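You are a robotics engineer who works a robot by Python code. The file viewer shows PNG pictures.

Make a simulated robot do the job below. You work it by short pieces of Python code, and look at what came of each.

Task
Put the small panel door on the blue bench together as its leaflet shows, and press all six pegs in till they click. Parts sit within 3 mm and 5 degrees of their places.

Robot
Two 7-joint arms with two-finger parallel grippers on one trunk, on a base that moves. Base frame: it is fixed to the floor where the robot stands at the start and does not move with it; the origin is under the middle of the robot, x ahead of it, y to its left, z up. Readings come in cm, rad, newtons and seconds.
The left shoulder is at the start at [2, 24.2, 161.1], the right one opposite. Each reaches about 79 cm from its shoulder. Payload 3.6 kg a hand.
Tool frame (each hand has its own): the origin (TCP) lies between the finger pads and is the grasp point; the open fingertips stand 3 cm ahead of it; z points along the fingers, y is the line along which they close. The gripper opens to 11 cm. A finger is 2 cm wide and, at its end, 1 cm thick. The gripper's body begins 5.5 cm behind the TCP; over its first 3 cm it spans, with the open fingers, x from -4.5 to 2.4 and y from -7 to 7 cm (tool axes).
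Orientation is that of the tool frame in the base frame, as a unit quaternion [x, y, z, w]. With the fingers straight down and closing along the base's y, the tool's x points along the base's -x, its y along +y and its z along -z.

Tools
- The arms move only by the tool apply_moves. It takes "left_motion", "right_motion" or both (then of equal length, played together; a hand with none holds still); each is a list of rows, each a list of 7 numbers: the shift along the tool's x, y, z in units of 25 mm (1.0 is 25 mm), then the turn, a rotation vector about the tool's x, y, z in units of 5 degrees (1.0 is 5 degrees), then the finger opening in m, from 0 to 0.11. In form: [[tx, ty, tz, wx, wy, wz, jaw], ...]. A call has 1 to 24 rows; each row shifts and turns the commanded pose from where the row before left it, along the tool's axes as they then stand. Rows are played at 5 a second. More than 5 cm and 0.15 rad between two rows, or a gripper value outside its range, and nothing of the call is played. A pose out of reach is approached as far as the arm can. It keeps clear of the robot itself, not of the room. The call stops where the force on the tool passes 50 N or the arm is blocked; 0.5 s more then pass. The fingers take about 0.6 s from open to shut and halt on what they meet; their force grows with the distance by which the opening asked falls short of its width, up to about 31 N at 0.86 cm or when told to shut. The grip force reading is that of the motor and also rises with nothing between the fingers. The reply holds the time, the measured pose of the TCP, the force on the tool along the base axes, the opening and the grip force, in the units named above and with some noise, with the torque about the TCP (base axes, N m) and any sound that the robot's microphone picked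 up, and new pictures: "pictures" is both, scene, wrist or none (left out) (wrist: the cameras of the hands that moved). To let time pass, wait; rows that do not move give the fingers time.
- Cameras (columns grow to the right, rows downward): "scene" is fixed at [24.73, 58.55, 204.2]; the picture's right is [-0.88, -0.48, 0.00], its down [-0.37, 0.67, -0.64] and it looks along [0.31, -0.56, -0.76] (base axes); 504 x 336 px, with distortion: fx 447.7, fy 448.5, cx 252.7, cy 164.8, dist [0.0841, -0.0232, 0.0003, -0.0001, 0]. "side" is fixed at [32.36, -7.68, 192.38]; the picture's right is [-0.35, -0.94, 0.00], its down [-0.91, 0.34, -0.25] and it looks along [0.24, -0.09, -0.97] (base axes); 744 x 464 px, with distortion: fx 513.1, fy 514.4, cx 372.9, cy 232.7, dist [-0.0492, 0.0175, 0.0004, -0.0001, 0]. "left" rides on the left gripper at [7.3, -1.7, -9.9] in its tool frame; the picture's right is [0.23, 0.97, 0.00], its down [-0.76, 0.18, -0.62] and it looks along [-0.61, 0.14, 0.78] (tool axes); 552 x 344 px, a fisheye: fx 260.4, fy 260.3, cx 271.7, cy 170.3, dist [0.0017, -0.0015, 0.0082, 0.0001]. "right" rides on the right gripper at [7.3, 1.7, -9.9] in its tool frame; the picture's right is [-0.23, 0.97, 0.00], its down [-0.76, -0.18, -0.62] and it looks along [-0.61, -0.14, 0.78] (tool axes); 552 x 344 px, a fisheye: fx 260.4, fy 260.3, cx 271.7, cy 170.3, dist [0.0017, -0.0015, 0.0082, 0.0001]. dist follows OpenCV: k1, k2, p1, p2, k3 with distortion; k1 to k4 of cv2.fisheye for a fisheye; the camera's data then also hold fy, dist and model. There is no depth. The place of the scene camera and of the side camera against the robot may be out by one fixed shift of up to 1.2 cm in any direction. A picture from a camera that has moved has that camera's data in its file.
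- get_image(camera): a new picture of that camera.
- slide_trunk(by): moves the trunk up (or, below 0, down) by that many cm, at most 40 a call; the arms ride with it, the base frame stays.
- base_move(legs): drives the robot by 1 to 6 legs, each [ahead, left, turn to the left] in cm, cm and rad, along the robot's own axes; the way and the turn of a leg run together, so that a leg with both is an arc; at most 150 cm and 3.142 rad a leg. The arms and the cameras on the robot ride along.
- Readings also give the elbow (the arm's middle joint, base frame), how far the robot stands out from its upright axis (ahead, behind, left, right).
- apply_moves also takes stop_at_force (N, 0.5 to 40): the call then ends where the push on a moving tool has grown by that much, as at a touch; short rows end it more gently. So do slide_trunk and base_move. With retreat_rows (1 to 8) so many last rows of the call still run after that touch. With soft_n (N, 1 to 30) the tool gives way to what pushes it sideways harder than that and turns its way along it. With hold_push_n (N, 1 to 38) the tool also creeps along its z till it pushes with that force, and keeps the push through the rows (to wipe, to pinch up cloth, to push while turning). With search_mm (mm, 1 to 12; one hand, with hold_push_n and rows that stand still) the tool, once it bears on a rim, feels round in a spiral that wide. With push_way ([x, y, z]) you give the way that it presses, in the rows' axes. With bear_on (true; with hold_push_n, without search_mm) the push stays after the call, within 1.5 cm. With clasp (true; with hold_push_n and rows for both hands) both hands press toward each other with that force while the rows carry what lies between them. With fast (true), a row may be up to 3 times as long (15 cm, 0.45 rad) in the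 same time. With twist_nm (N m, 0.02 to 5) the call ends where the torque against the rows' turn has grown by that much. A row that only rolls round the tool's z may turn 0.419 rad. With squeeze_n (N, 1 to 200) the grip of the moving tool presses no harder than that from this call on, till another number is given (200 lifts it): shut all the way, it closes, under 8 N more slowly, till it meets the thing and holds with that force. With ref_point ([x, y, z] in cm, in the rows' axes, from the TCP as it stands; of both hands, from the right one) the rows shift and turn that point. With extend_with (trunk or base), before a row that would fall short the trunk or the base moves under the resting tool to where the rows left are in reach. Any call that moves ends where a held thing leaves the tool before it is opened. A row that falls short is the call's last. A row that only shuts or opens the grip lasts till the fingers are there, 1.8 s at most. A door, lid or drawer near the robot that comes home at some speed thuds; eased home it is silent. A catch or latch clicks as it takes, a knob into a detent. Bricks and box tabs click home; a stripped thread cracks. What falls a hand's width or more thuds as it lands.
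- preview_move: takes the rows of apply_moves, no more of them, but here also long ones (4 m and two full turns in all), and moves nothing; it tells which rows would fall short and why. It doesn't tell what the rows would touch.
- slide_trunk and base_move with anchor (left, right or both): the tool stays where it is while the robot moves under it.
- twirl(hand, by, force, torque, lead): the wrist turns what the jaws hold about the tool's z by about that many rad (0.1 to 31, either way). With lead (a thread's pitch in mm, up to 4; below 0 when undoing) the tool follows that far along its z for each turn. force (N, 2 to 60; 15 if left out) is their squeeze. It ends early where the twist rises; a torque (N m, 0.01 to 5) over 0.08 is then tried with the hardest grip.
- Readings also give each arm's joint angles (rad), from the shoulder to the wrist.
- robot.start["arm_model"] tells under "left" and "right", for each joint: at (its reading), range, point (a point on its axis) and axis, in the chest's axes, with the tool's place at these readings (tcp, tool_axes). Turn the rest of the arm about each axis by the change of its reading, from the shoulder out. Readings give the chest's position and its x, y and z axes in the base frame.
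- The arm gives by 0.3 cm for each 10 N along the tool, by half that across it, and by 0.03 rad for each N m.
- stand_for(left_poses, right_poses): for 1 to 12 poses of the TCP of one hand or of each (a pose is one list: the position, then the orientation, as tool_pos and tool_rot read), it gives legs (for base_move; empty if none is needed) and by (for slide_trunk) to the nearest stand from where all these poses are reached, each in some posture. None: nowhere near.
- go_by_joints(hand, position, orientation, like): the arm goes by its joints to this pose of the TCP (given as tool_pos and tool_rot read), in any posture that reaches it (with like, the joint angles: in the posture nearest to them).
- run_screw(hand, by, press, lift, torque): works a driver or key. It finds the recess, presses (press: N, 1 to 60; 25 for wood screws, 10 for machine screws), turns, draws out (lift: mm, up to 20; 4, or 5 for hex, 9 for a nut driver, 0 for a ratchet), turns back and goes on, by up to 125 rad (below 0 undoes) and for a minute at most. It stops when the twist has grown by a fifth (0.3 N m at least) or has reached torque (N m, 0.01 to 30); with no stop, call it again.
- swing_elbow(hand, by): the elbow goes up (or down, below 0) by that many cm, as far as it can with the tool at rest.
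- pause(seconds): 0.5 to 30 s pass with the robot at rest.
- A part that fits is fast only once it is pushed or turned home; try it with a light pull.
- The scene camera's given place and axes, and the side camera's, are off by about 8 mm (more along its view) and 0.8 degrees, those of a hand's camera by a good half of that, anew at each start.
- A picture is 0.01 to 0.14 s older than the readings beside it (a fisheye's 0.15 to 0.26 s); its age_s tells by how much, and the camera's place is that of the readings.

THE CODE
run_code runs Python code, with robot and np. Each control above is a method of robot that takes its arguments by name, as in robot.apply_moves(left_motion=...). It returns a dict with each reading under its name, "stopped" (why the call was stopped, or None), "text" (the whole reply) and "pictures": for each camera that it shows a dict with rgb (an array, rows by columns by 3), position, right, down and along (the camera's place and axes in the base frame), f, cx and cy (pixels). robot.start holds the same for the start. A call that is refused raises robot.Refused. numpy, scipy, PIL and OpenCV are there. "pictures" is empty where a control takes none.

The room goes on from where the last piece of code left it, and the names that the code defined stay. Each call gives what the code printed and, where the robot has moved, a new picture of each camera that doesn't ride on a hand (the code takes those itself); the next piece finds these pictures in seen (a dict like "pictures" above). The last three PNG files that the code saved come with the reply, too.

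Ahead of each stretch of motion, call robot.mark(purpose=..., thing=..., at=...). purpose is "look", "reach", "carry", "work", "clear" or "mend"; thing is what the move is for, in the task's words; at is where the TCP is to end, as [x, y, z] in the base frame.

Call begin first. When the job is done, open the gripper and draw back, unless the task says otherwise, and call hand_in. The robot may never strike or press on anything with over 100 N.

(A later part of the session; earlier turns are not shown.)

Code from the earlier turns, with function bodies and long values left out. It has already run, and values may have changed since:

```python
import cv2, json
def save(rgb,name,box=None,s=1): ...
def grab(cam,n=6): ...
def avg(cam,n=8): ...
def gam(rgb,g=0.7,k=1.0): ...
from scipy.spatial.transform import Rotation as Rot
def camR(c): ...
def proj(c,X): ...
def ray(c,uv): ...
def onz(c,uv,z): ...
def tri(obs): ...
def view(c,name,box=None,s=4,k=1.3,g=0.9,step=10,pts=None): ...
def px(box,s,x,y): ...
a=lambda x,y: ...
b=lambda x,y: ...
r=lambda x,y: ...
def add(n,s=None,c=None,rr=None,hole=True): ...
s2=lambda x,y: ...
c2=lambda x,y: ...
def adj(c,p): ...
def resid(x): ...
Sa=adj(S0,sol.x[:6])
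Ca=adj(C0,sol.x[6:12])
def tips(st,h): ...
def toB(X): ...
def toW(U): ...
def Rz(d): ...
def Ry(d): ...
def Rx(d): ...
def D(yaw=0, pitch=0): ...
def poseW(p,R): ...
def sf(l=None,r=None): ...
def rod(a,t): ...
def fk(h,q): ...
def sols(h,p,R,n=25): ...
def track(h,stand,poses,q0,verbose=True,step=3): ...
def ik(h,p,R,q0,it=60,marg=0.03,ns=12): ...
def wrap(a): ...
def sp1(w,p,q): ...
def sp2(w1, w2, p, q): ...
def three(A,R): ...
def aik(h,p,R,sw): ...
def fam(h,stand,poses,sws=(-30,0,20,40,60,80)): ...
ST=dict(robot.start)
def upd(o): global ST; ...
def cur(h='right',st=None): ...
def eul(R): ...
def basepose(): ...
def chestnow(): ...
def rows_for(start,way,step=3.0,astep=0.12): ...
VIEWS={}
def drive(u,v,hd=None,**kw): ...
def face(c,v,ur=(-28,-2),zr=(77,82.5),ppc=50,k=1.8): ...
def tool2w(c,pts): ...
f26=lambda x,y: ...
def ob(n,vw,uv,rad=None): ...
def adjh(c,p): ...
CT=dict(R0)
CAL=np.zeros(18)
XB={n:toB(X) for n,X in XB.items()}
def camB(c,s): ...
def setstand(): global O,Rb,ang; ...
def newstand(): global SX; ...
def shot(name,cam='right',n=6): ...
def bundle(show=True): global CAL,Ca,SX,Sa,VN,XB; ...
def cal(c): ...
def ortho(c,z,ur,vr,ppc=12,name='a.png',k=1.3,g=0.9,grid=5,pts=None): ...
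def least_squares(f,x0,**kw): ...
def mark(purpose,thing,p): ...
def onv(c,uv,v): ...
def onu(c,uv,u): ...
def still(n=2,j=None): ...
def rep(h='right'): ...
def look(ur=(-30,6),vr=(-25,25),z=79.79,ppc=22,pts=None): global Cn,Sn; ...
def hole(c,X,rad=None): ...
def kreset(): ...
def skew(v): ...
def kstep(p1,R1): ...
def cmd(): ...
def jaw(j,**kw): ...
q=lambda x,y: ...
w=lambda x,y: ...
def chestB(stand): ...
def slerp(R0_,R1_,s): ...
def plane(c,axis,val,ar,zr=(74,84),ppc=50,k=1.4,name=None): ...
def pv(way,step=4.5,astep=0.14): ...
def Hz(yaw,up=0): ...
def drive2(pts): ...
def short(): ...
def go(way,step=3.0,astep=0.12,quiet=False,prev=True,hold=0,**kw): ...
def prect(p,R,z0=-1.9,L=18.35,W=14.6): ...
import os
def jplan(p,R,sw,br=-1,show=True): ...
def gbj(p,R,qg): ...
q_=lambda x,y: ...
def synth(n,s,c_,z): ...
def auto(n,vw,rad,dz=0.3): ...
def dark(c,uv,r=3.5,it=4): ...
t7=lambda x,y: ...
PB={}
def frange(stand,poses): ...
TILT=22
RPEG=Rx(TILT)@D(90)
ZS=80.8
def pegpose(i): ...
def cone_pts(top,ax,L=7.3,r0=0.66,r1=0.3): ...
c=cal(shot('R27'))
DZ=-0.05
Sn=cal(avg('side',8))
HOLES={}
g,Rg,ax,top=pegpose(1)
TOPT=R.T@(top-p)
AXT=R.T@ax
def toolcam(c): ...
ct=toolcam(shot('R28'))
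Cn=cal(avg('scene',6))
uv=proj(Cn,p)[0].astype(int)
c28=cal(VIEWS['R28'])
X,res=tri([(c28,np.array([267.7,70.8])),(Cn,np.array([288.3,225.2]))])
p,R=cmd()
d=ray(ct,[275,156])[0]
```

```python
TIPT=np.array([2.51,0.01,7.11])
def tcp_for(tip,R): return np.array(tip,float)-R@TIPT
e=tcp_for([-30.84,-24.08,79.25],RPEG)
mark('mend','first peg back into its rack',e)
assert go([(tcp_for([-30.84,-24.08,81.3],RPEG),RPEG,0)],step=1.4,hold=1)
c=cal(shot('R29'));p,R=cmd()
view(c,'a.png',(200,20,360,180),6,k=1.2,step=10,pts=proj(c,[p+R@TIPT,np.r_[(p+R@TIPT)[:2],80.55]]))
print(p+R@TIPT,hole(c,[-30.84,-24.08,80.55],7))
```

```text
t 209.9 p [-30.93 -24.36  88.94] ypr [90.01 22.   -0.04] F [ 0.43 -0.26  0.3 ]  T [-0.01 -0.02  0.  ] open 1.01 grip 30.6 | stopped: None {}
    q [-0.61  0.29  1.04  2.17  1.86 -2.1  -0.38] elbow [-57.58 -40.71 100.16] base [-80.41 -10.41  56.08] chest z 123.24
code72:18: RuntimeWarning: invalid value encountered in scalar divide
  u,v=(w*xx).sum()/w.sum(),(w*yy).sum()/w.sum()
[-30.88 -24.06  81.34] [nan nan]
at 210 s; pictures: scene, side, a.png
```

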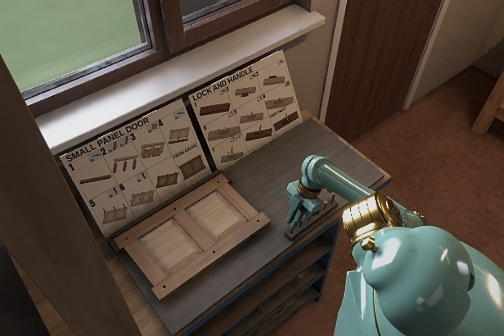

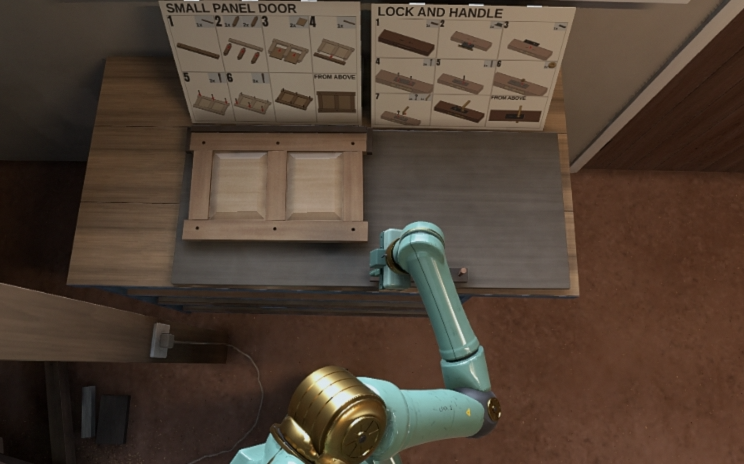

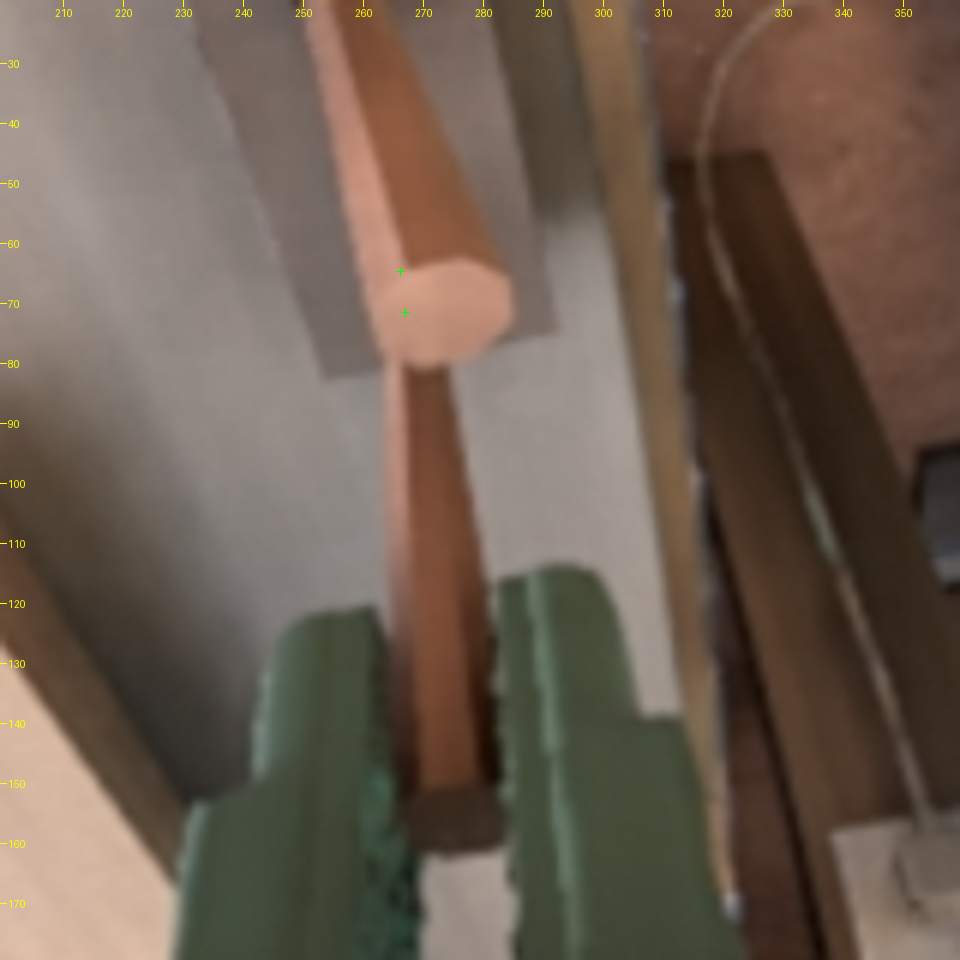

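```python
ok=go([(e,RPEG,0)],step=0.35,stop_at_force=3.5)
assert cur()[0][2]<e[2]+0.35
jaw(2.8)
mark('mend','second stile, to square the frame',[-24.3,-0.9,82.1])
assert go([(e+[0,0,3.0],RPEG,2.8,1.5),([-29.8,-20,90],RPEG,2.8),([-26.5,-5,85],RPEG,0),([-25.8,-1.5,82.1],RPEG,0,1.6)],step=3)
assert ST['right_opening']<0.2
go([([-23.9,-1.5,82.1],RPEG,0)],step=0.25,stop_at_force=12)
def holes6(show=True):
    global Sn,Cn
    Sn=cal(avg('side',6));Cn=cal(avg('scene',6))
    for nm in HOLES:
        h1,h2=hole(Sn,np.r_[HOLES[nm],80.68]),hole(Cn,np.r_[HOLES[nm],80.68])
        if show: print(nm,h1,h2)
holes6()
```

```text
t 211.6 p [-30.87 -24.34  86.84] ypr [90.05 21.77  0.24] F [-2.21 -0.12  1.  ]  T [-0.01  0.08  0.  ] open 1.01 grip 31.9 | stopped: None {}
    q [-0.57  0.26  1.02  2.12  1.79 -2.08 -0.44] elbow [-58.19 -39.36  99.06] base [-80.41 -10.4   56.08] chest z 123.25
t 212.1 p [-30.86 -24.32  86.79] ypr [90.05 21.77  0.24] F [-0.71 -0.39  0.4 ] mean [-0.61 -0.51  0.06] T [ 0.   -0.01  0.  ] open 2.75 grip 0.0 | stopped: None {}
    q [-0.57  0.26  1.01  2.12  1.79 -2.08 -0.44] elbow [-58.45 -39.42  99.29] base [-80.41 -10.41  56.08] chest z 123.25
t 215.2 p [-25.66  -1.32  82.07] ypr [90.04 21.68  0.31] F [-0.39 -0.37 -1.  ]  T [ 0.04 -0.01 -0.01] open 0.01 grip 24.4 | stopped: None {}
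    q [-0.01  0.37  0.37  1.86  1.31 -1.95 -0.15] elbow [-47.   -26.79  94.16] base [-80.41 -10.41  56.08] chest z 123.24
t 217.5 p [-24.56  -1.37  82.06] ypr [89.95 22.14  0.58] F [-4.23  0.91  0.2 ]  T [-0.06  0.03  0.03] open 0.01 grip 24.6 | stopped: stopped in row 8 (right hand): the force on the tool changed by as much as was asked; the commanded pose now lies on the row's line, as far along as the tool got {'stopped in row 8 (right hand)': "the force on the tool changed by as much as was asked; the commanded pose now lies on the row's line, as far along as the tool got"}
    q [ 0.01  0.39  0.38  1.81  1.33 -1.93 -0.18] elbow [-46.54 -26.4   94.49] base [-80.4  -10.41  56.08] chest z 123.24
FL [ 0.12 17.74] [ 0.13 17.72]
FM [ 0.09 -0.01] [ 0.06 -0.  ]
FR [  0.13 -17.75] [  0.18 -17.76]
NL [-20.77  17.12] [-20.83  17.11]
NM [-21.41  -0.23] [-20.86  -0.61]
NR [-20.8  -18.32] [-22.4  -17.28]
at 218 s; pictures: scene, side
```

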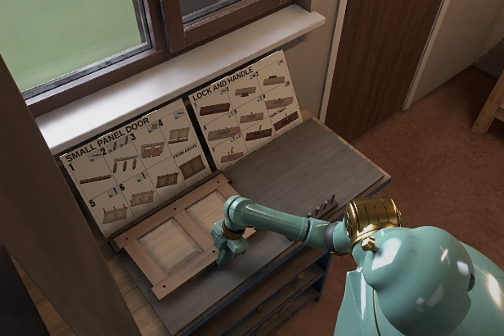

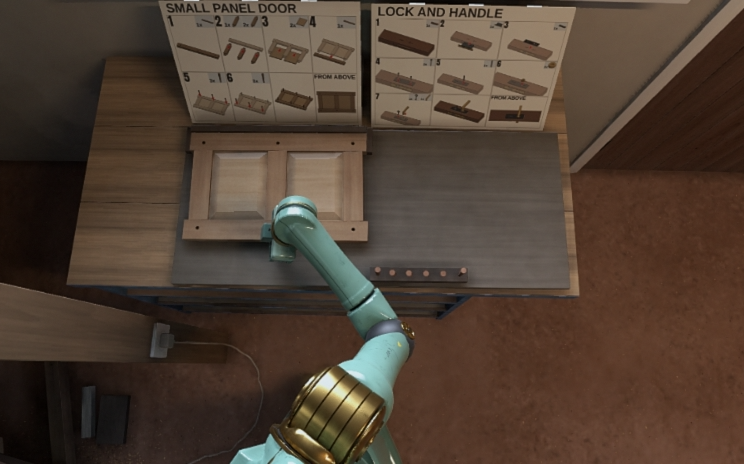

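```python
p,R=cmd()
go([(p+[0.3,0.02,0],R,0,0.3),(p+[0.42,0.62,0],R,0,0.16)],hold=2,stop_at_force=28)
holes6()
```

```text
t 219.3 p [-24.48  -0.87  81.97] ypr [89.91 22.06  0.5 ] F [-12.07   0.06  -3.  ] mean [-10.67   0.63  -2.49] T [-0.01  0.21  0.11] open 0.01 grip 24.4 | stopped: None {}
    q [ 0.03  0.39  0.36  1.8   1.32 -1.93 -0.17] elbow [-46.24 -26.08  94.55] base [-80.41 -10.4   56.08] chest z 123.31
FL [ 0.13 17.74] [ 0.1  17.74]
FM [0.09 0.  ] [0.06 0.  ]
FR [  0.14 -17.74] [  0.14 -17.74]
NL [-20.66  17.63] [-20.69  17.62]
NM [-21.6    0.29] [-20.71  -0.11]
NR [-20.68 -17.84] [-22.25 -16.61]
at 219 s; pictures: scene, side
```

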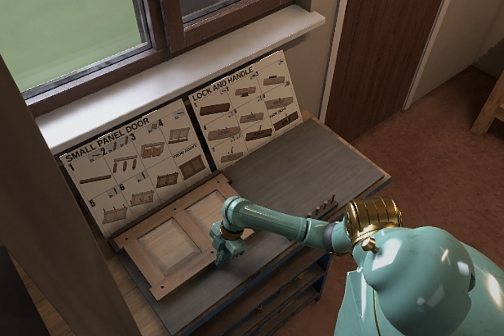

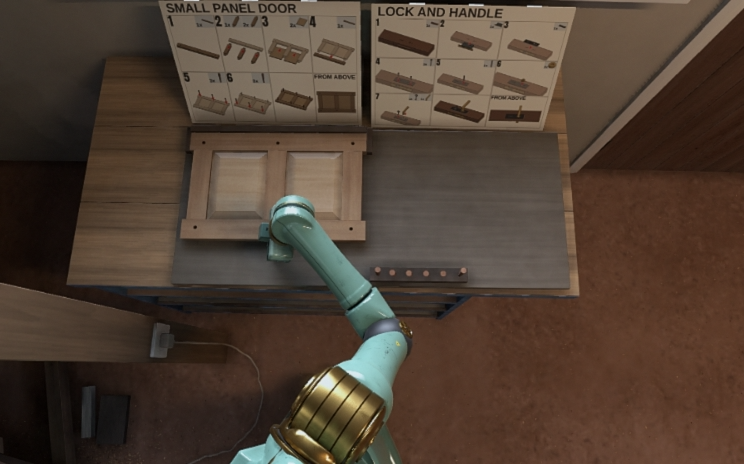

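```python
p,R=cmd()
go([(p+[0.05,0.14,0],R,0)],hold=1)
holes6()
# where the peg stands now
def pegtop(i):
    o=[]
    for c0,c1_,rad in ((Sa,Sn,3),(Ca,Cn,2)):
        uv=proj(c0,XB['p%d'%i])[0];im=c1_['rgb'].astype(float);g_=im[...,0]*1.0+ (im[...,0]-im[...,2])
        for _ in range(8):
            x0,y0=np.round(uv).astype(int);yy,xx=np.mgrid[y0-6:y0+7,x0-6:x0+7];p_=g_[y0-6:y0+7,x0-6:x0+7];m=np.hypot(xx-uv[0],yy-uv[1])<rad+2
            lo,hi=np.median(p_),p_[m].max();w_=np.clip((p_-lo)/(hi-lo)-0.45,0,0.35)*m;uv=np.array([(w_*xx).sum(),(w_*yy).sum()])/w_.sum()
        o.append((c1_,uv))
    return tri(o)
for i in range(1,7): print(i,XB['p%d'%i],*pegtop(i))
X,res=pegtop(1)
if abs(X[2]-85.8)<0.4: XB['p1']=np.r_[onz(Sn,proj(Sn,X),85.83)[0]]
PB[1]=np.array([-30.84,-24.08,80.6])
g,Rg,ax,top=pegpose(1)
p,R=cmd()
mark('reach','first peg',g)
go([(p+[-1.6,0,0],R,0,0.8),(p+[-3,-1.5,3.5],R,0,2),([-29,-10,88.5],RPEG,2.8),(g+3.4*ax+[0.3,3,0],Rg,2.8),(g+2.7*ax,Rg,2.8)],step=3.5,hold=1)
c=cal(shot('R30'));view(c,'a.png',(170,20,400,230),4,k=1.1,step=20,pts=proj(c,cone_pts(top,ax,5.2,0.58,0.35)))
holes6();ortho(Sn,80.68,(-30,5),(-25,25),28,'b.png',k=1.5)
```

```text
t 219.8 p [-24.49  -0.86  81.97] ypr [89.84 22.1   0.35] F [-13.18  -3.92   0.3 ]  T [0.01 0.22 0.09] open 0.01 grip 23.6 | stopped: None {}
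    q [ 0.03  0.39  0.36  1.8   1.32 -1.93 -0.17] elbow [-46.26 -26.12  94.73] base [-80.42 -10.42  56.08] chest z 123.3
FL [ 0.13 17.73] [ 0.1  17.74]
FM [0.09 0.  ] [ 0.06 -0.  ]
FR [  0.14 -17.74] [  0.14 -17.75]
NL [-20.66  17.64] [-20.69  17.63]
NM [-21.29   0.49] [-20.72  -0.1 ]
NR [-20.69 -17.81] [-22.25 -16.48]
1 [-30.89 -23.92  85.83] [-30.84 -23.59  89.59] [array([-1.7, -3.5]), array([2.4, 1.1])]
2 [-31.36 -27.09  85.83] [-31.59 -26.97  86.99] [array([-0.2, -0.3]), array([0.2, 0.1])]
3 [-30.98 -30.56  85.82] [-31.53 -30.49  85.82] [array([-0., -0.]), array([0., 0.])]
4 [-31.4  -34.36  85.83] [-31.55 -34.11  85.82] [array([-0., -0.]), array([0., 0.])]
5 [-31.54 -37.7   85.83] [-31.51 -37.71  85.74] [array([-0.1, -0.1]), array([0.1, 0. ])]
6 [-30.91 -42.04  85.82] [-30.7  -41.99  85.62] [array([-0.2, -0.4]), array([0.3, 0.1])]
t 223.5 p [-31.14 -24.16  89.26] ypr [89.75 20.38 -1.14] F [-0.13  0.06  0.2 ]  T [-0.01  0.04  0.01] open 2.77 grip 0.0 | stopped: None {}
    q [-0.62  0.3   1.03  2.21  1.82 -2.09 -0.34] elbow [-57.89 -40.87 100.12] base [-80.41 -10.41  56.08] chest z 123.22
FL [ 0.13 17.73] [ 0.1  17.74]
FM [0.08 0.  ] [0.06 0.01]
FR [  0.13 -17.75] [  0.14 -17.74]
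NL [-20.66  17.65] [-20.7   17.63]
NM [-20.69  -0.08] [-20.71  -0.09]
NR [-20.69 -17.81] [-20.69 -17.83]
at 224 s; pictures: scene, side, a.png, b.png
```

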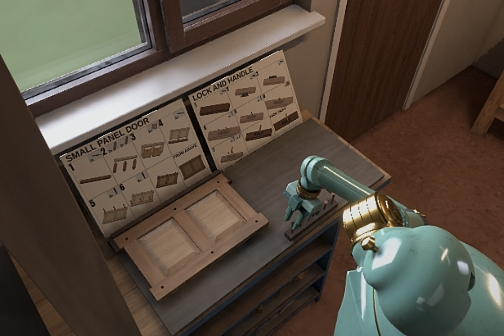

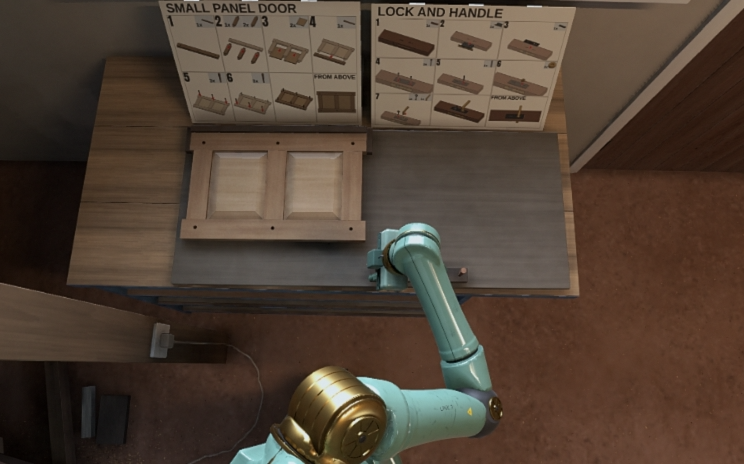

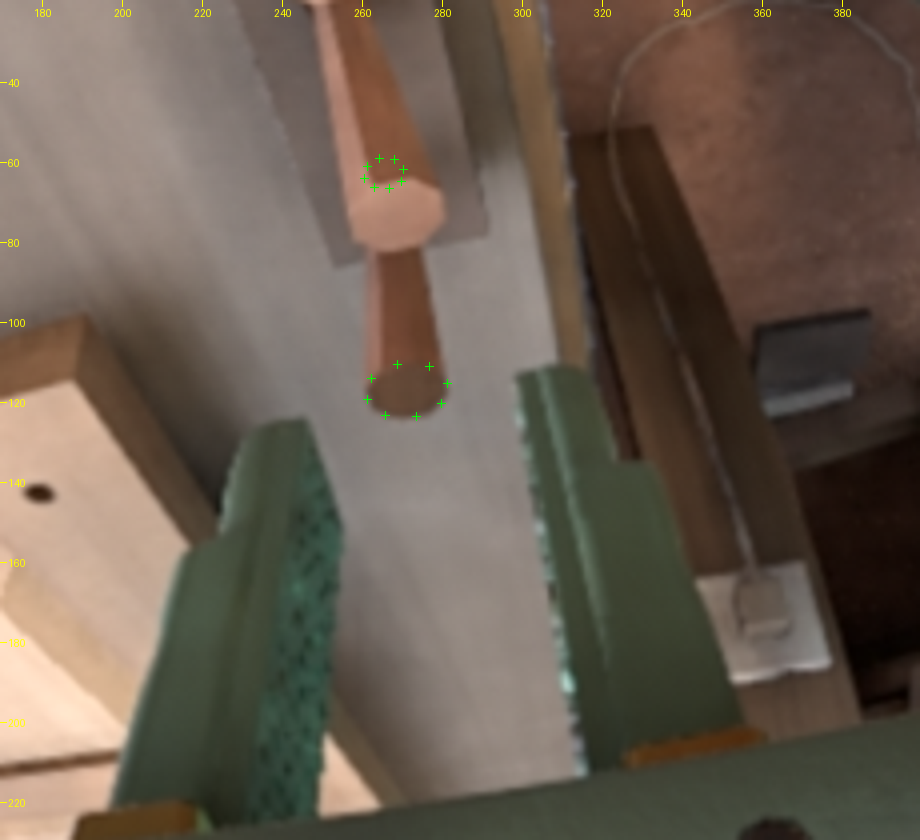

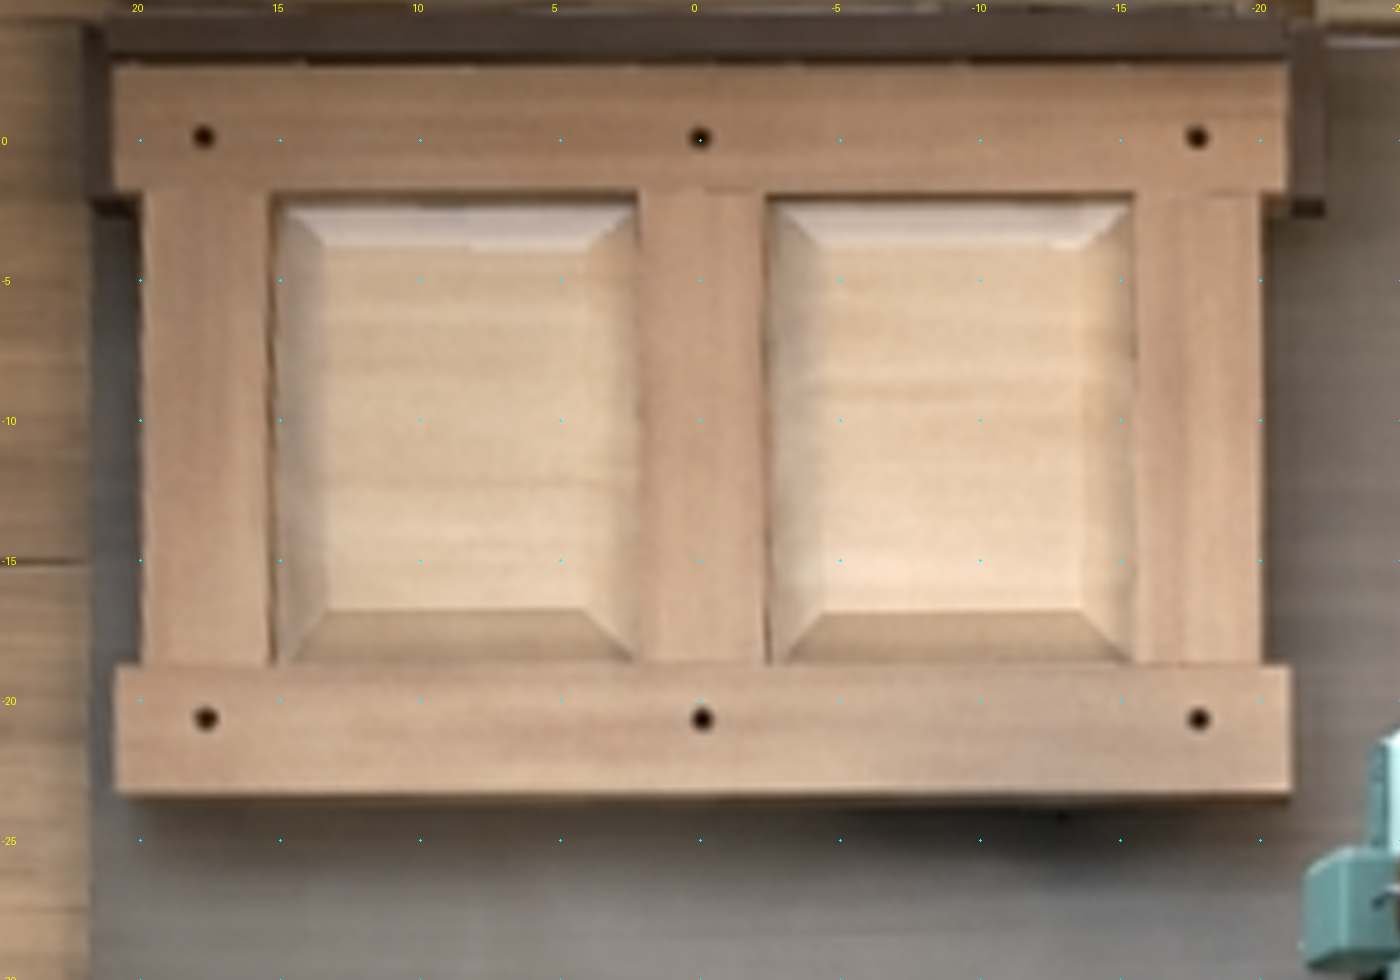

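```python
HOLES.update(FL=np.array([0.12,17.735]),FM=np.array([0.07,0.0]),FR=np.array([0.135,-17.745]),NL=np.array([-20.68,17.64]),NM=np.array([-20.7,-0.085]),NR=np.array([-20.69,-17.82]))
assert go([(g,Rg,2.8)],step=1.0)
jaw(0);assert 0.9<ST['right_opening']<1.25
p,R=cmd();TOPT=R.T@(top+[0,0,0.12]-p);AXT=R.T@ax;print(TOPT,AXT)
e=tcp_for(np.r_[HOLES['FL'],81.4],RPEG)
mark('carry','first peg',e)
assert go([(g+2.6*ax,Rg,0,0.9),(g+5*ax+[1,2.5,0],RPEG,0),(e+[-13.6,-1,3],RPEG,0)],step=4.5)
drive2([(-66.8,-9.5)])
go([(e,RPEG,0)],step=1.5,hold=1)
LP=6.8
def tipfrom(uv,c):
    ct=toolcam(c);d=ray(ct,uv)[0];o=ct['position']-TOPT;b_=o@d;t=-b_+np.sqrt(b_*b_-(o@o-LP*LP));return ct['position']+t*d
def pegview(nm,name='a.png'):
    c=cal(shot('Rp'));p,R=cmd();tip=p+R@TIPT
    view(c,name,(238,40,298,110),13,k=1.4,step=5,pts=proj(c,[tip,np.r_[tip[:2],ZS]]));return c
c=pegview('FL');view(c,'b.png',None,2.2,k=1.2,step=20)
```

```text
t 224.4 p [-30.73 -24.43  86.92] ypr [90.37 19.97 -0.83] F [ 0.87 -0.3  -0.3 ]  T [ 0.01 -0.02  0.02] open 2.77 grip 0.1 | stopped: None {}
    q [-0.56  0.26  1.01  2.15  1.76 -2.1  -0.42] elbow [-58.02 -39.26  98.79] base [-80.41 -10.41  56.08] chest z 123.2
t 225.0 p [-30.85 -24.35  87.02] ypr [90.25 20.14 -0.52] F [-2.43 -0.1   0.8 ] mean [-1.78 -0.08  0.68] T [0.01 0.17 0.02] open 0.96 grip 31.4 | stopped: None {}
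    q [-0.56  0.26  1.01  2.14  1.77 -2.1  -0.42] elbow [-57.94 -39.46  99.02] base [-80.41 -10.4   56.08] chest z 123.2
[-0.12  0.08  1.07] [-0.37 -0.   -0.93]
t 228.3 p [-13.48  16.28  91.92] ypr [89.81 21.91 -0.36] F [-1.    0.36  0.2 ]  T [ 0.01 -0.02 -0.04] open 0.95 grip 31.3 | stopped: None {}
    q [ 0.81  0.51 -0.1   1.14  1.32 -1.88 -0.09] elbow [-33.56 -10.93 104.14] base [-80.41 -10.4   56.08] chest z 123.19
t 230.2 p [-0.26 17.31 91.67] ypr [90.03 21.93 -0.14] F [-0.5  -0.63  0.1 ]  T [ 0.01 -0.02  0.01] open 0.95 grip 30.6 | stopped: None {}
    q [ 0.81  0.51 -0.1   1.13  1.32 -1.88 -0.09] elbow [-20.16 -10.03 104.13] base [-67.04  -9.54  56.02] chest z 123.24
t 231.1 p [ 0.2  17.44 88.92] ypr [90.03 21.93 -0.14] F [ 0.22 -0.02 -0.5 ]  T [0.02 0.01 0.01] open 0.95 grip 31.1 | stopped: None {}
    q [ 0.81  0.5  -0.11  1.06  1.26 -1.77 -0.18] elbow [-20.3  -10.01 103.77] base [-67.06  -9.54  56.02] chest z 123.24
at 231 s; pictures: scene, side, a.png, b.png
```

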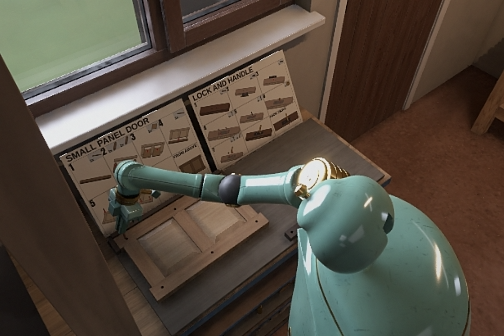

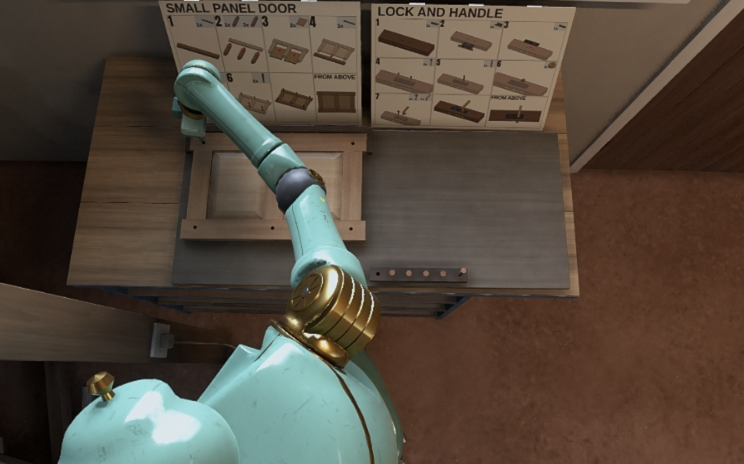

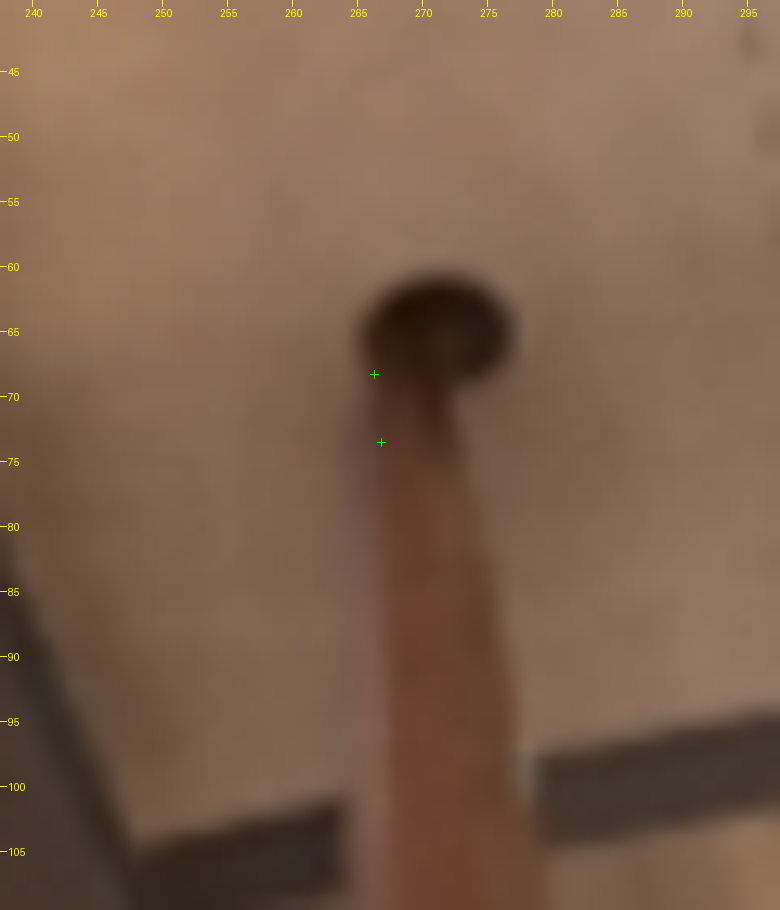

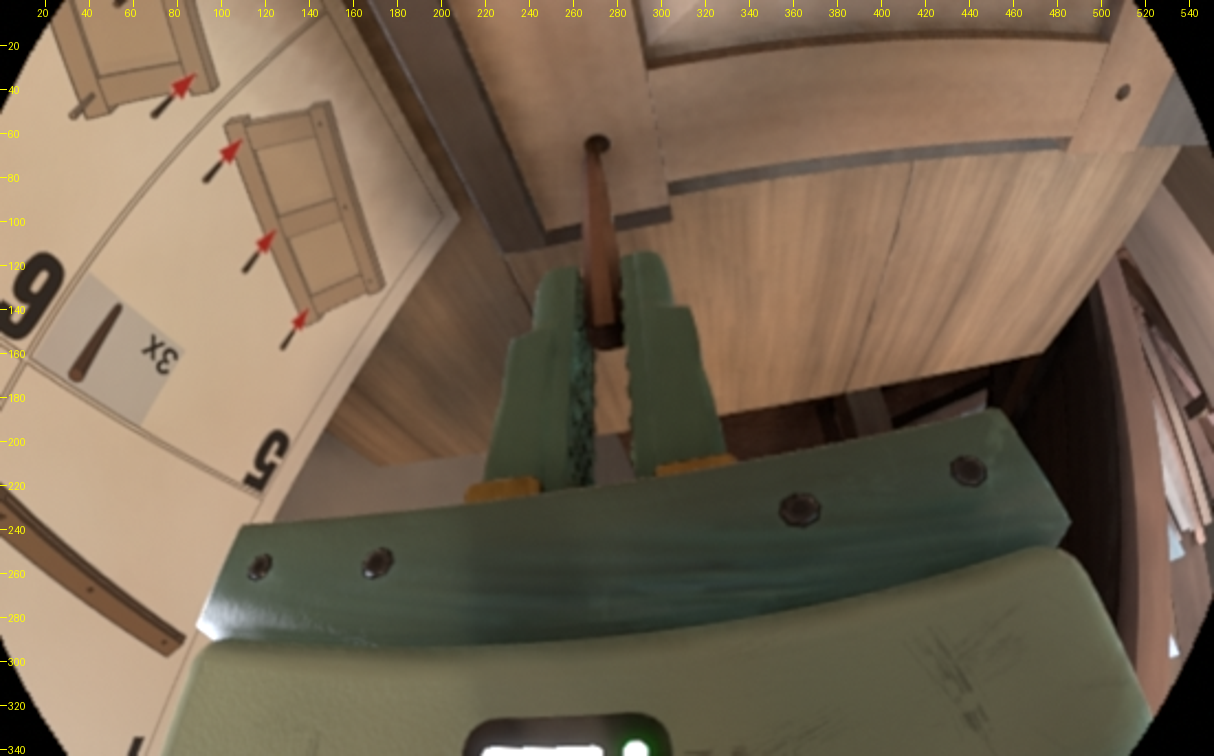

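```python
def handcam(c):
    ct=toolcam(c);p,R=cmd();d=dict(ct);d['position']=p+R@ct['position']
    for k in('right','down','along'): d[k]=R@ct[k]
    return d
TIPT=tipfrom([268.3,70.3],c);print(TIPT)
hc=handcam(c);p,R=cmd();tip=p+R@TIPT;H=onz(hc,[271,65],ZS)[0];print('tip',tip,'hole',H,'model',HOLES['FL'],'by picture pose',onz(c,[271,65],ZS)[0],'axis',R@(TOPT-TIPT)/LP)
print('NL',hole(hc,np.r_[HOLES['NL'],ZS],5),hole(c,np.r_[HOLES['NL'],ZS],5))
Cn=cal(avg('scene',8));uv=proj(Cn,tip)[0].astype(int);view(Cn,'a.png',(uv[0]-20,uv[1]-25,uv[0]+20,uv[1]+15),16,k=1.8,pts=proj(Cn,[tip-[0,0,.12]]))
Sn=cal(avg('side',8));uv=proj(Sn,tip)[0].astype(int);view(Sn,'b.png',(uv[0]-20,uv[1]-25,uv[0]+20,uv[1]+15),16,k=1.8,pts=proj(Sn,[tip-[0,0,.12]]))
```

```text
[2.47 0.11 7.35]
tip [ 0.07 17.88 81.18] hole [-0.17 17.77 80.8 ] model [ 0.12 17.73] by picture pose [-0.2  17.56 80.8 ] axis [0.   0.01 1.  ]
NL [-20.89  17.78] [-20.64  17.54]
at 231 s; pictures: a.png, b.png
```

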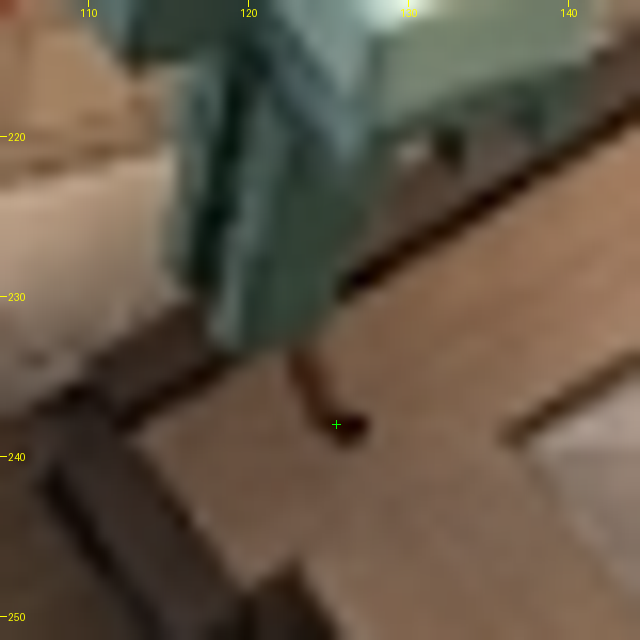

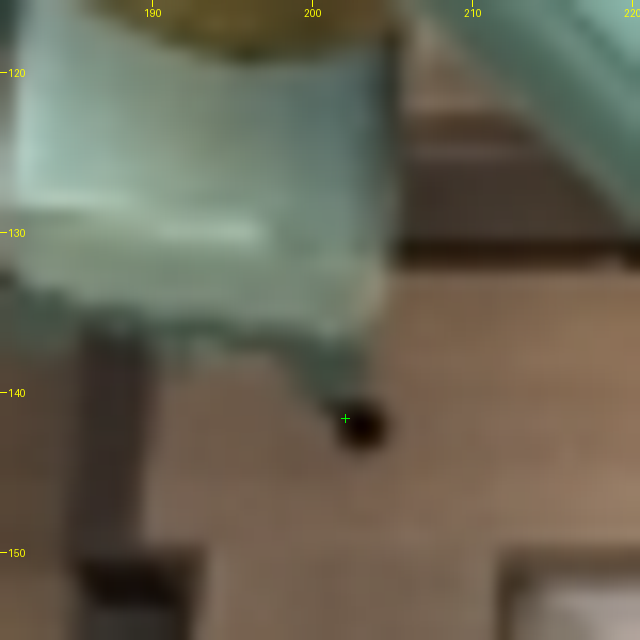

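```python
p,R=cmd();d=np.array([-0.22,-0.1,0])
mark('work','first peg into the far left hole',p+d+[0,0,-2.4])
go([(p+d+[0,0,-0.05],R,0,0.3),(p+d+[0,0,-1.5],R,0)],step=0.25,stop_at_force=5)
print(cmd()[0]+cmd()[1]@TIPT)
c=pegview('FL')
```

```text
t 233.1 p [-0.24 17.28 88.05] ypr [89.93 21.95 -0.12] F [-0.93  0.17 -1.3 ]  T [-0.03  0.03  0.  ] open 0.95 grip 30.9 | stopped: stopped in row 7 (right hand): the force on the tool changed by as much as was asked; the commanded pose now lies on the row's line, as far along as the tool got {'stopped in row 7 (right hand)': "the force on the tool changed by as much as was asked; the commanded pose now lies on the row's line, as far along as the tool got"}
    q [ 0.79  0.49 -0.12  1.05  1.25 -1.75 -0.2 ] elbow [-21.    -9.85 103.51] base [-67.05  -9.54  56.02] chest z 123.23
[-0.34 17.74 80.31]
at 233 s; pictures: scene, side, a.png
```

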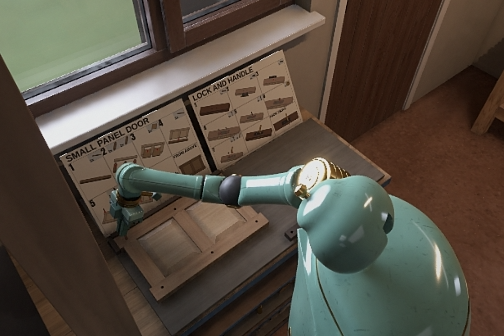

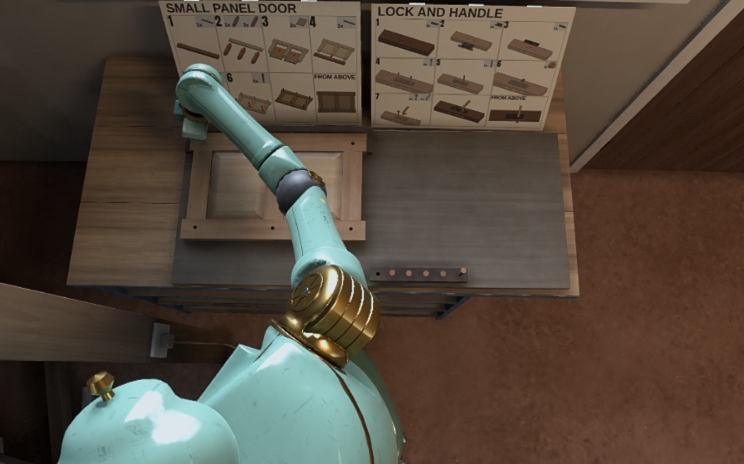

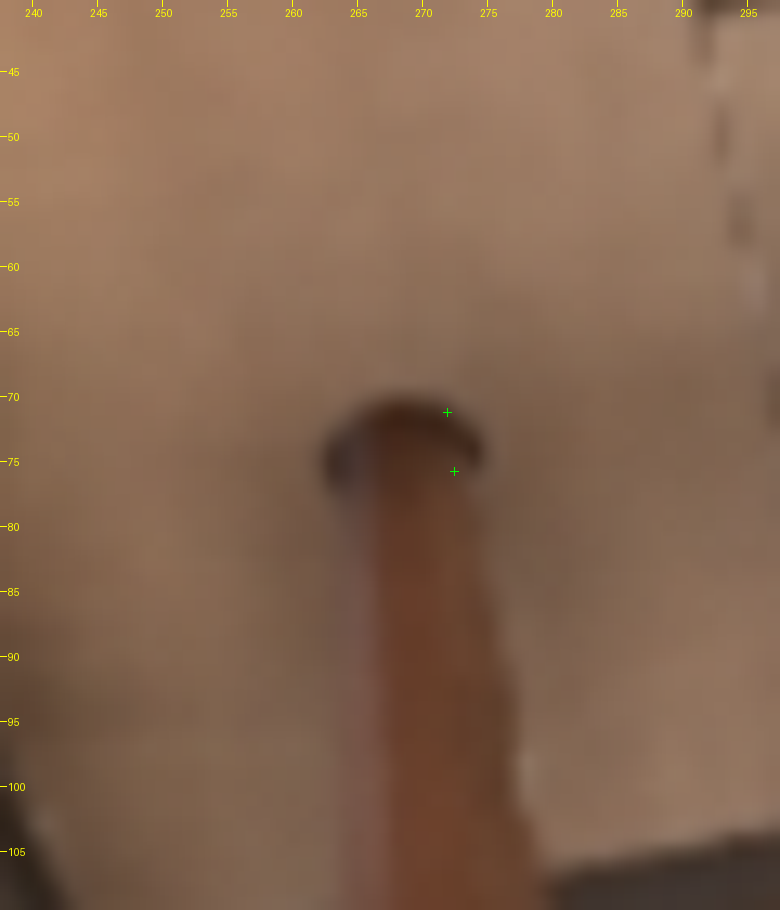

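```python
hc=handcam(c);ortho(hc,ZS,(-8,4),(12,24),80,'a.png',k=1.4,grid=1)
def edges(c,u,v0,v1,z=ZS,n=400):
    vs=np.linspace(v0,v1,n);pr=[]
    for uu in u:
        m=proj(c,np.c_[np.full(n,uu),vs,np.full(n,z)]).astype(np.float32);pr.append(cv2.remap(c['rgb'][...,0].astype(np.float32),m[None,:,0],m[None,:,1],cv2.INTER_CUBIC)[0])
    from scipy.ndimage import gaussian_filter1d
    from scipy.signal import find_peaks
    g_=gaussian_filter1d(np.mean(pr,0),3,order=1);pk,_=find_peaks(np.abs(g_),height=0.3*np.abs(g_).max());return [(round(vs[i],2),round(float(g_[i]),1)) for i in pk]
print(edges(hc,np.linspace(-3,-5,10),14,22),onz(hc,[268.3,74.6],ZS))
for nm in('FL','FM','FR'):
    print(nm,HOLES[nm],edges(Sn,np.linspace(-4,-7,15),HOLES[nm][1]-3.2,HOLES[nm][1]+3.2,80.68))
```

```text
[(np.float64(15.08), -3.4), (np.float64(15.46), 4.9), (np.float64(19.91), -3.6), (np.float64(20.5), 3.3)] [[-0.31 17.72 80.8 ]]
FL [ 0.12 17.73] [(np.float64(15.14), -1.4), (np.float64(15.5), 1.4), (np.float64(19.92), -1.9)]
FM [0.07 0.  ] [(np.float64(-3.14), -0.3), (np.float64(3.09), -0.8)]
FR [  0.14 -17.75] [(np.float64(-20.03), 3.4), (np.float64(-15.6), -1.0)]
at 233 s; pictures: a.png
```

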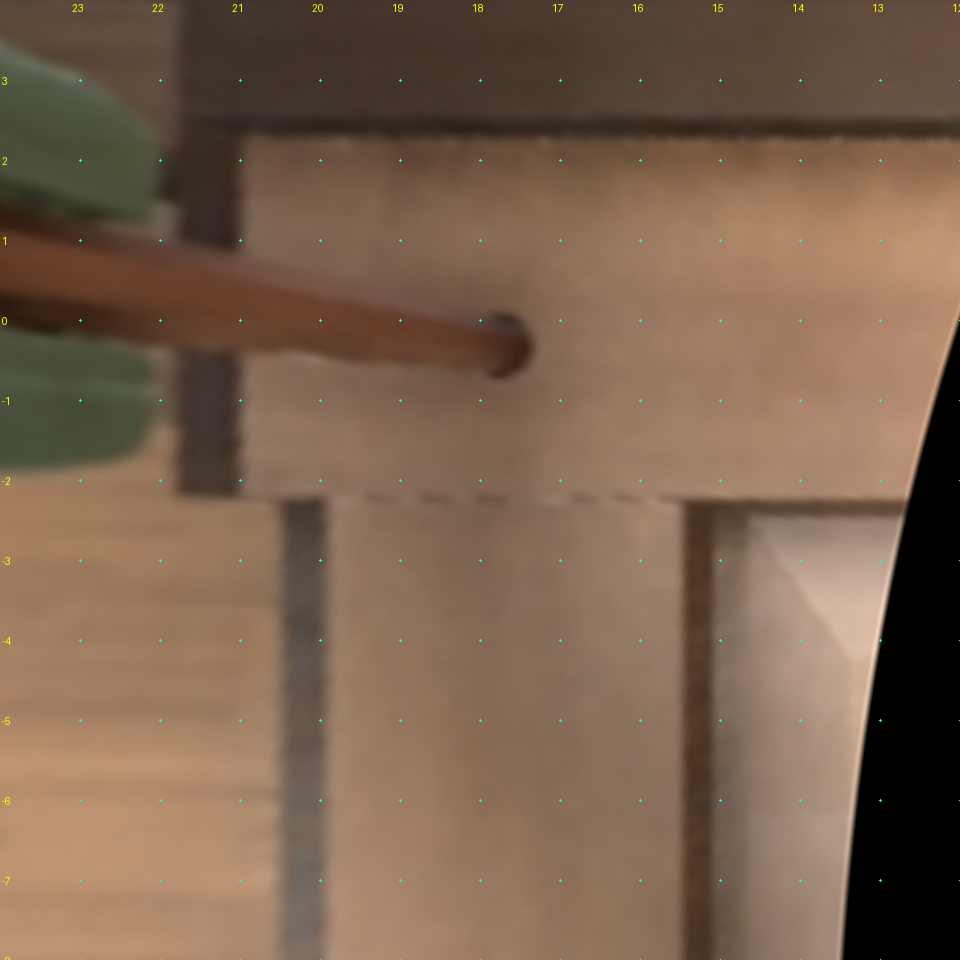

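```python
p,R=cmd()
go([(p+[0,-0.05,-0.1],R,0),(p+[0,-0.05,-2.2],R,0)],step=0.2,stop_at_force=20)
print(cur()[0]+cur()[1]@TIPT);print(ST['text'][-500:])
c0_=c;c=pegview('FL');save(np.hstack([gam(c0_['rgb'],0.8,1.4)[50:180,240:310],gam(c['rgb'],0.8,1.4)[50:180,240:310]]),'a.png',None,7)
```

```text
t 235.7 p [-0.03 17.28 86.9 ] ypr [89.93 22.35 -0.13] F [-3.72 -0.39 18.7 ]  T [0.01 0.25 0.03] open 0.96 grip 30.2 | stopped: None {'heard': 'snap'}
    q [ 0.79  0.48 -0.12  1.    1.23 -1.69 -0.26] elbow [-21.17  -9.9  103.51] base [-67.05  -9.54  56.02] chest z 123.26
[-0.12 17.8  79.16]
, 0.23, 0.03]
right_opening: 0.96
right_grasp_force: 30.2
right_joint angles: [0.794, 0.485, -0.117, 0.998, 1.234, -1.686, -0.257]
right_elbow: [64.69, -4.47, 103.51]
right joints allow a turn about the tool's z of: [4.363, -2.793]
trunk travel left (down, up): [-34.6, 41.7]
robot x, y, heading: [22.16, 12.75, 0.601]
stands out: [63.1, 30.3, 49.8, 50.1]
chest position: [25.21, 14.94, 123.26]
chest axes: [[0.8214, 0.5601, -0.1078], [-0.5634, 0.8262, -0.0011], [0.0885, 0.0617, 0.9942]]
heard: snap
at 236 s; pictures: scene, side, a.png
```

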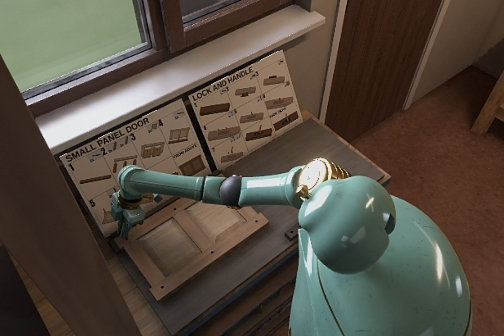

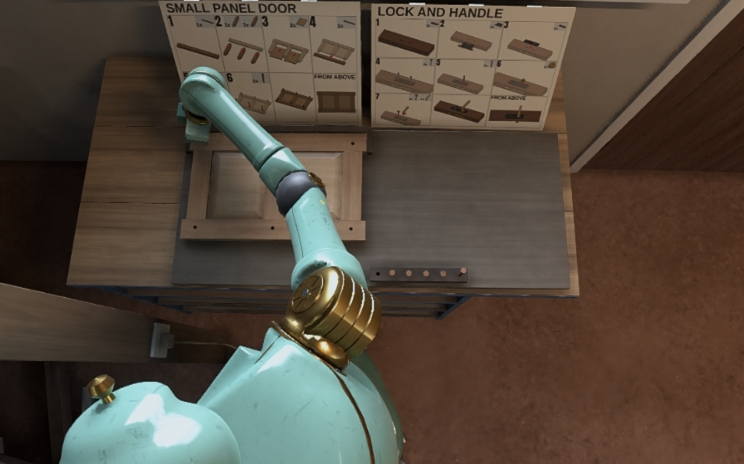

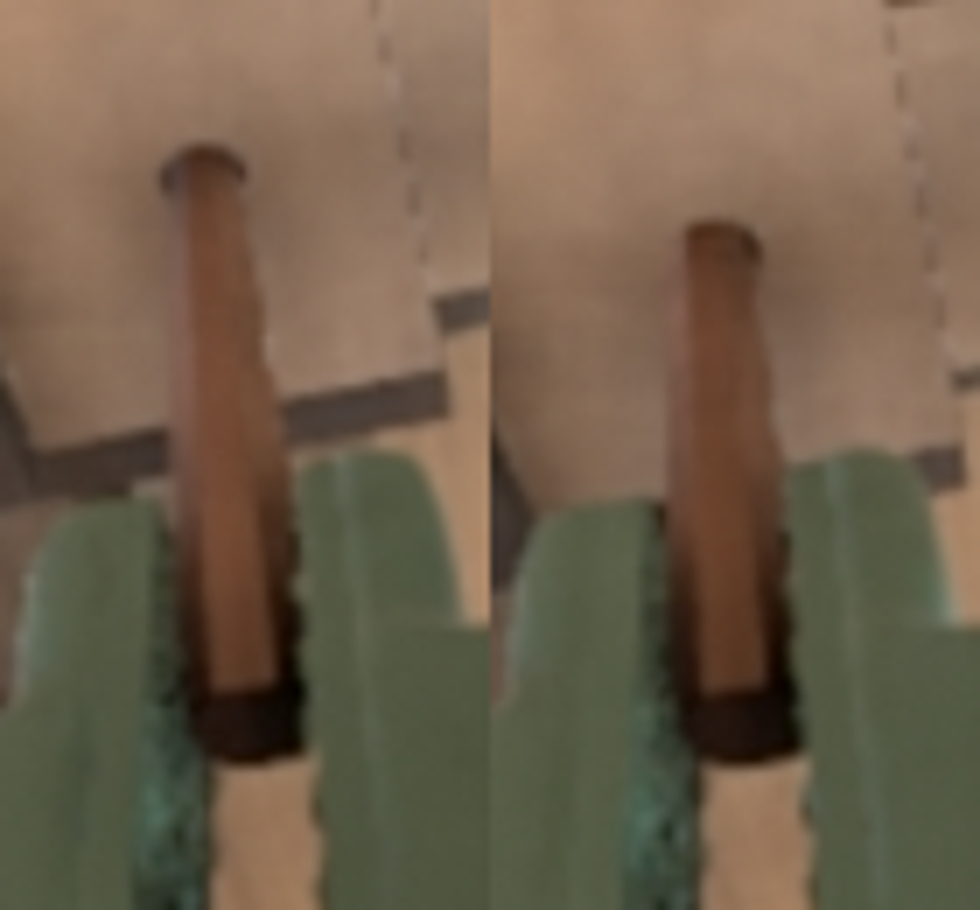

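```python
p,R=cmd();pa=cur()[0];print(p,pa)
mark('work','first peg, light pull to check it',pa+[0,0,0.25])
go([(pa+[0,0,0.3],R,0)],step=0.45,hold=3)
c1_=c;c=pegview('FL');save(np.hstack([gam(x['rgb'],0.8,1.4)[50:180,240:310] for x in (c0_,c1_,c)]),'a.png',None,7)
```

```text
[-0.24 17.23 85.86] [-0.03 17.28 86.9 ]
t 237.2 p [ 0.05 17.53 86.93] ypr [89.78 21.77  0.3 ] F [-3.08 -0.36 -5.  ] mean [-3.53 -0.31 -4.98] T [ 0.    0.16 -0.02] open 0.96 grip 31.0 | stopped: None {}
    q [ 0.8   0.48 -0.12  1.    1.24 -1.71 -0.24] elbow [-20.67 -10.05 103.63] base [-67.06  -9.54  56.02] chest z 123.28
at 237 s; pictures: scene, side, a.png
```

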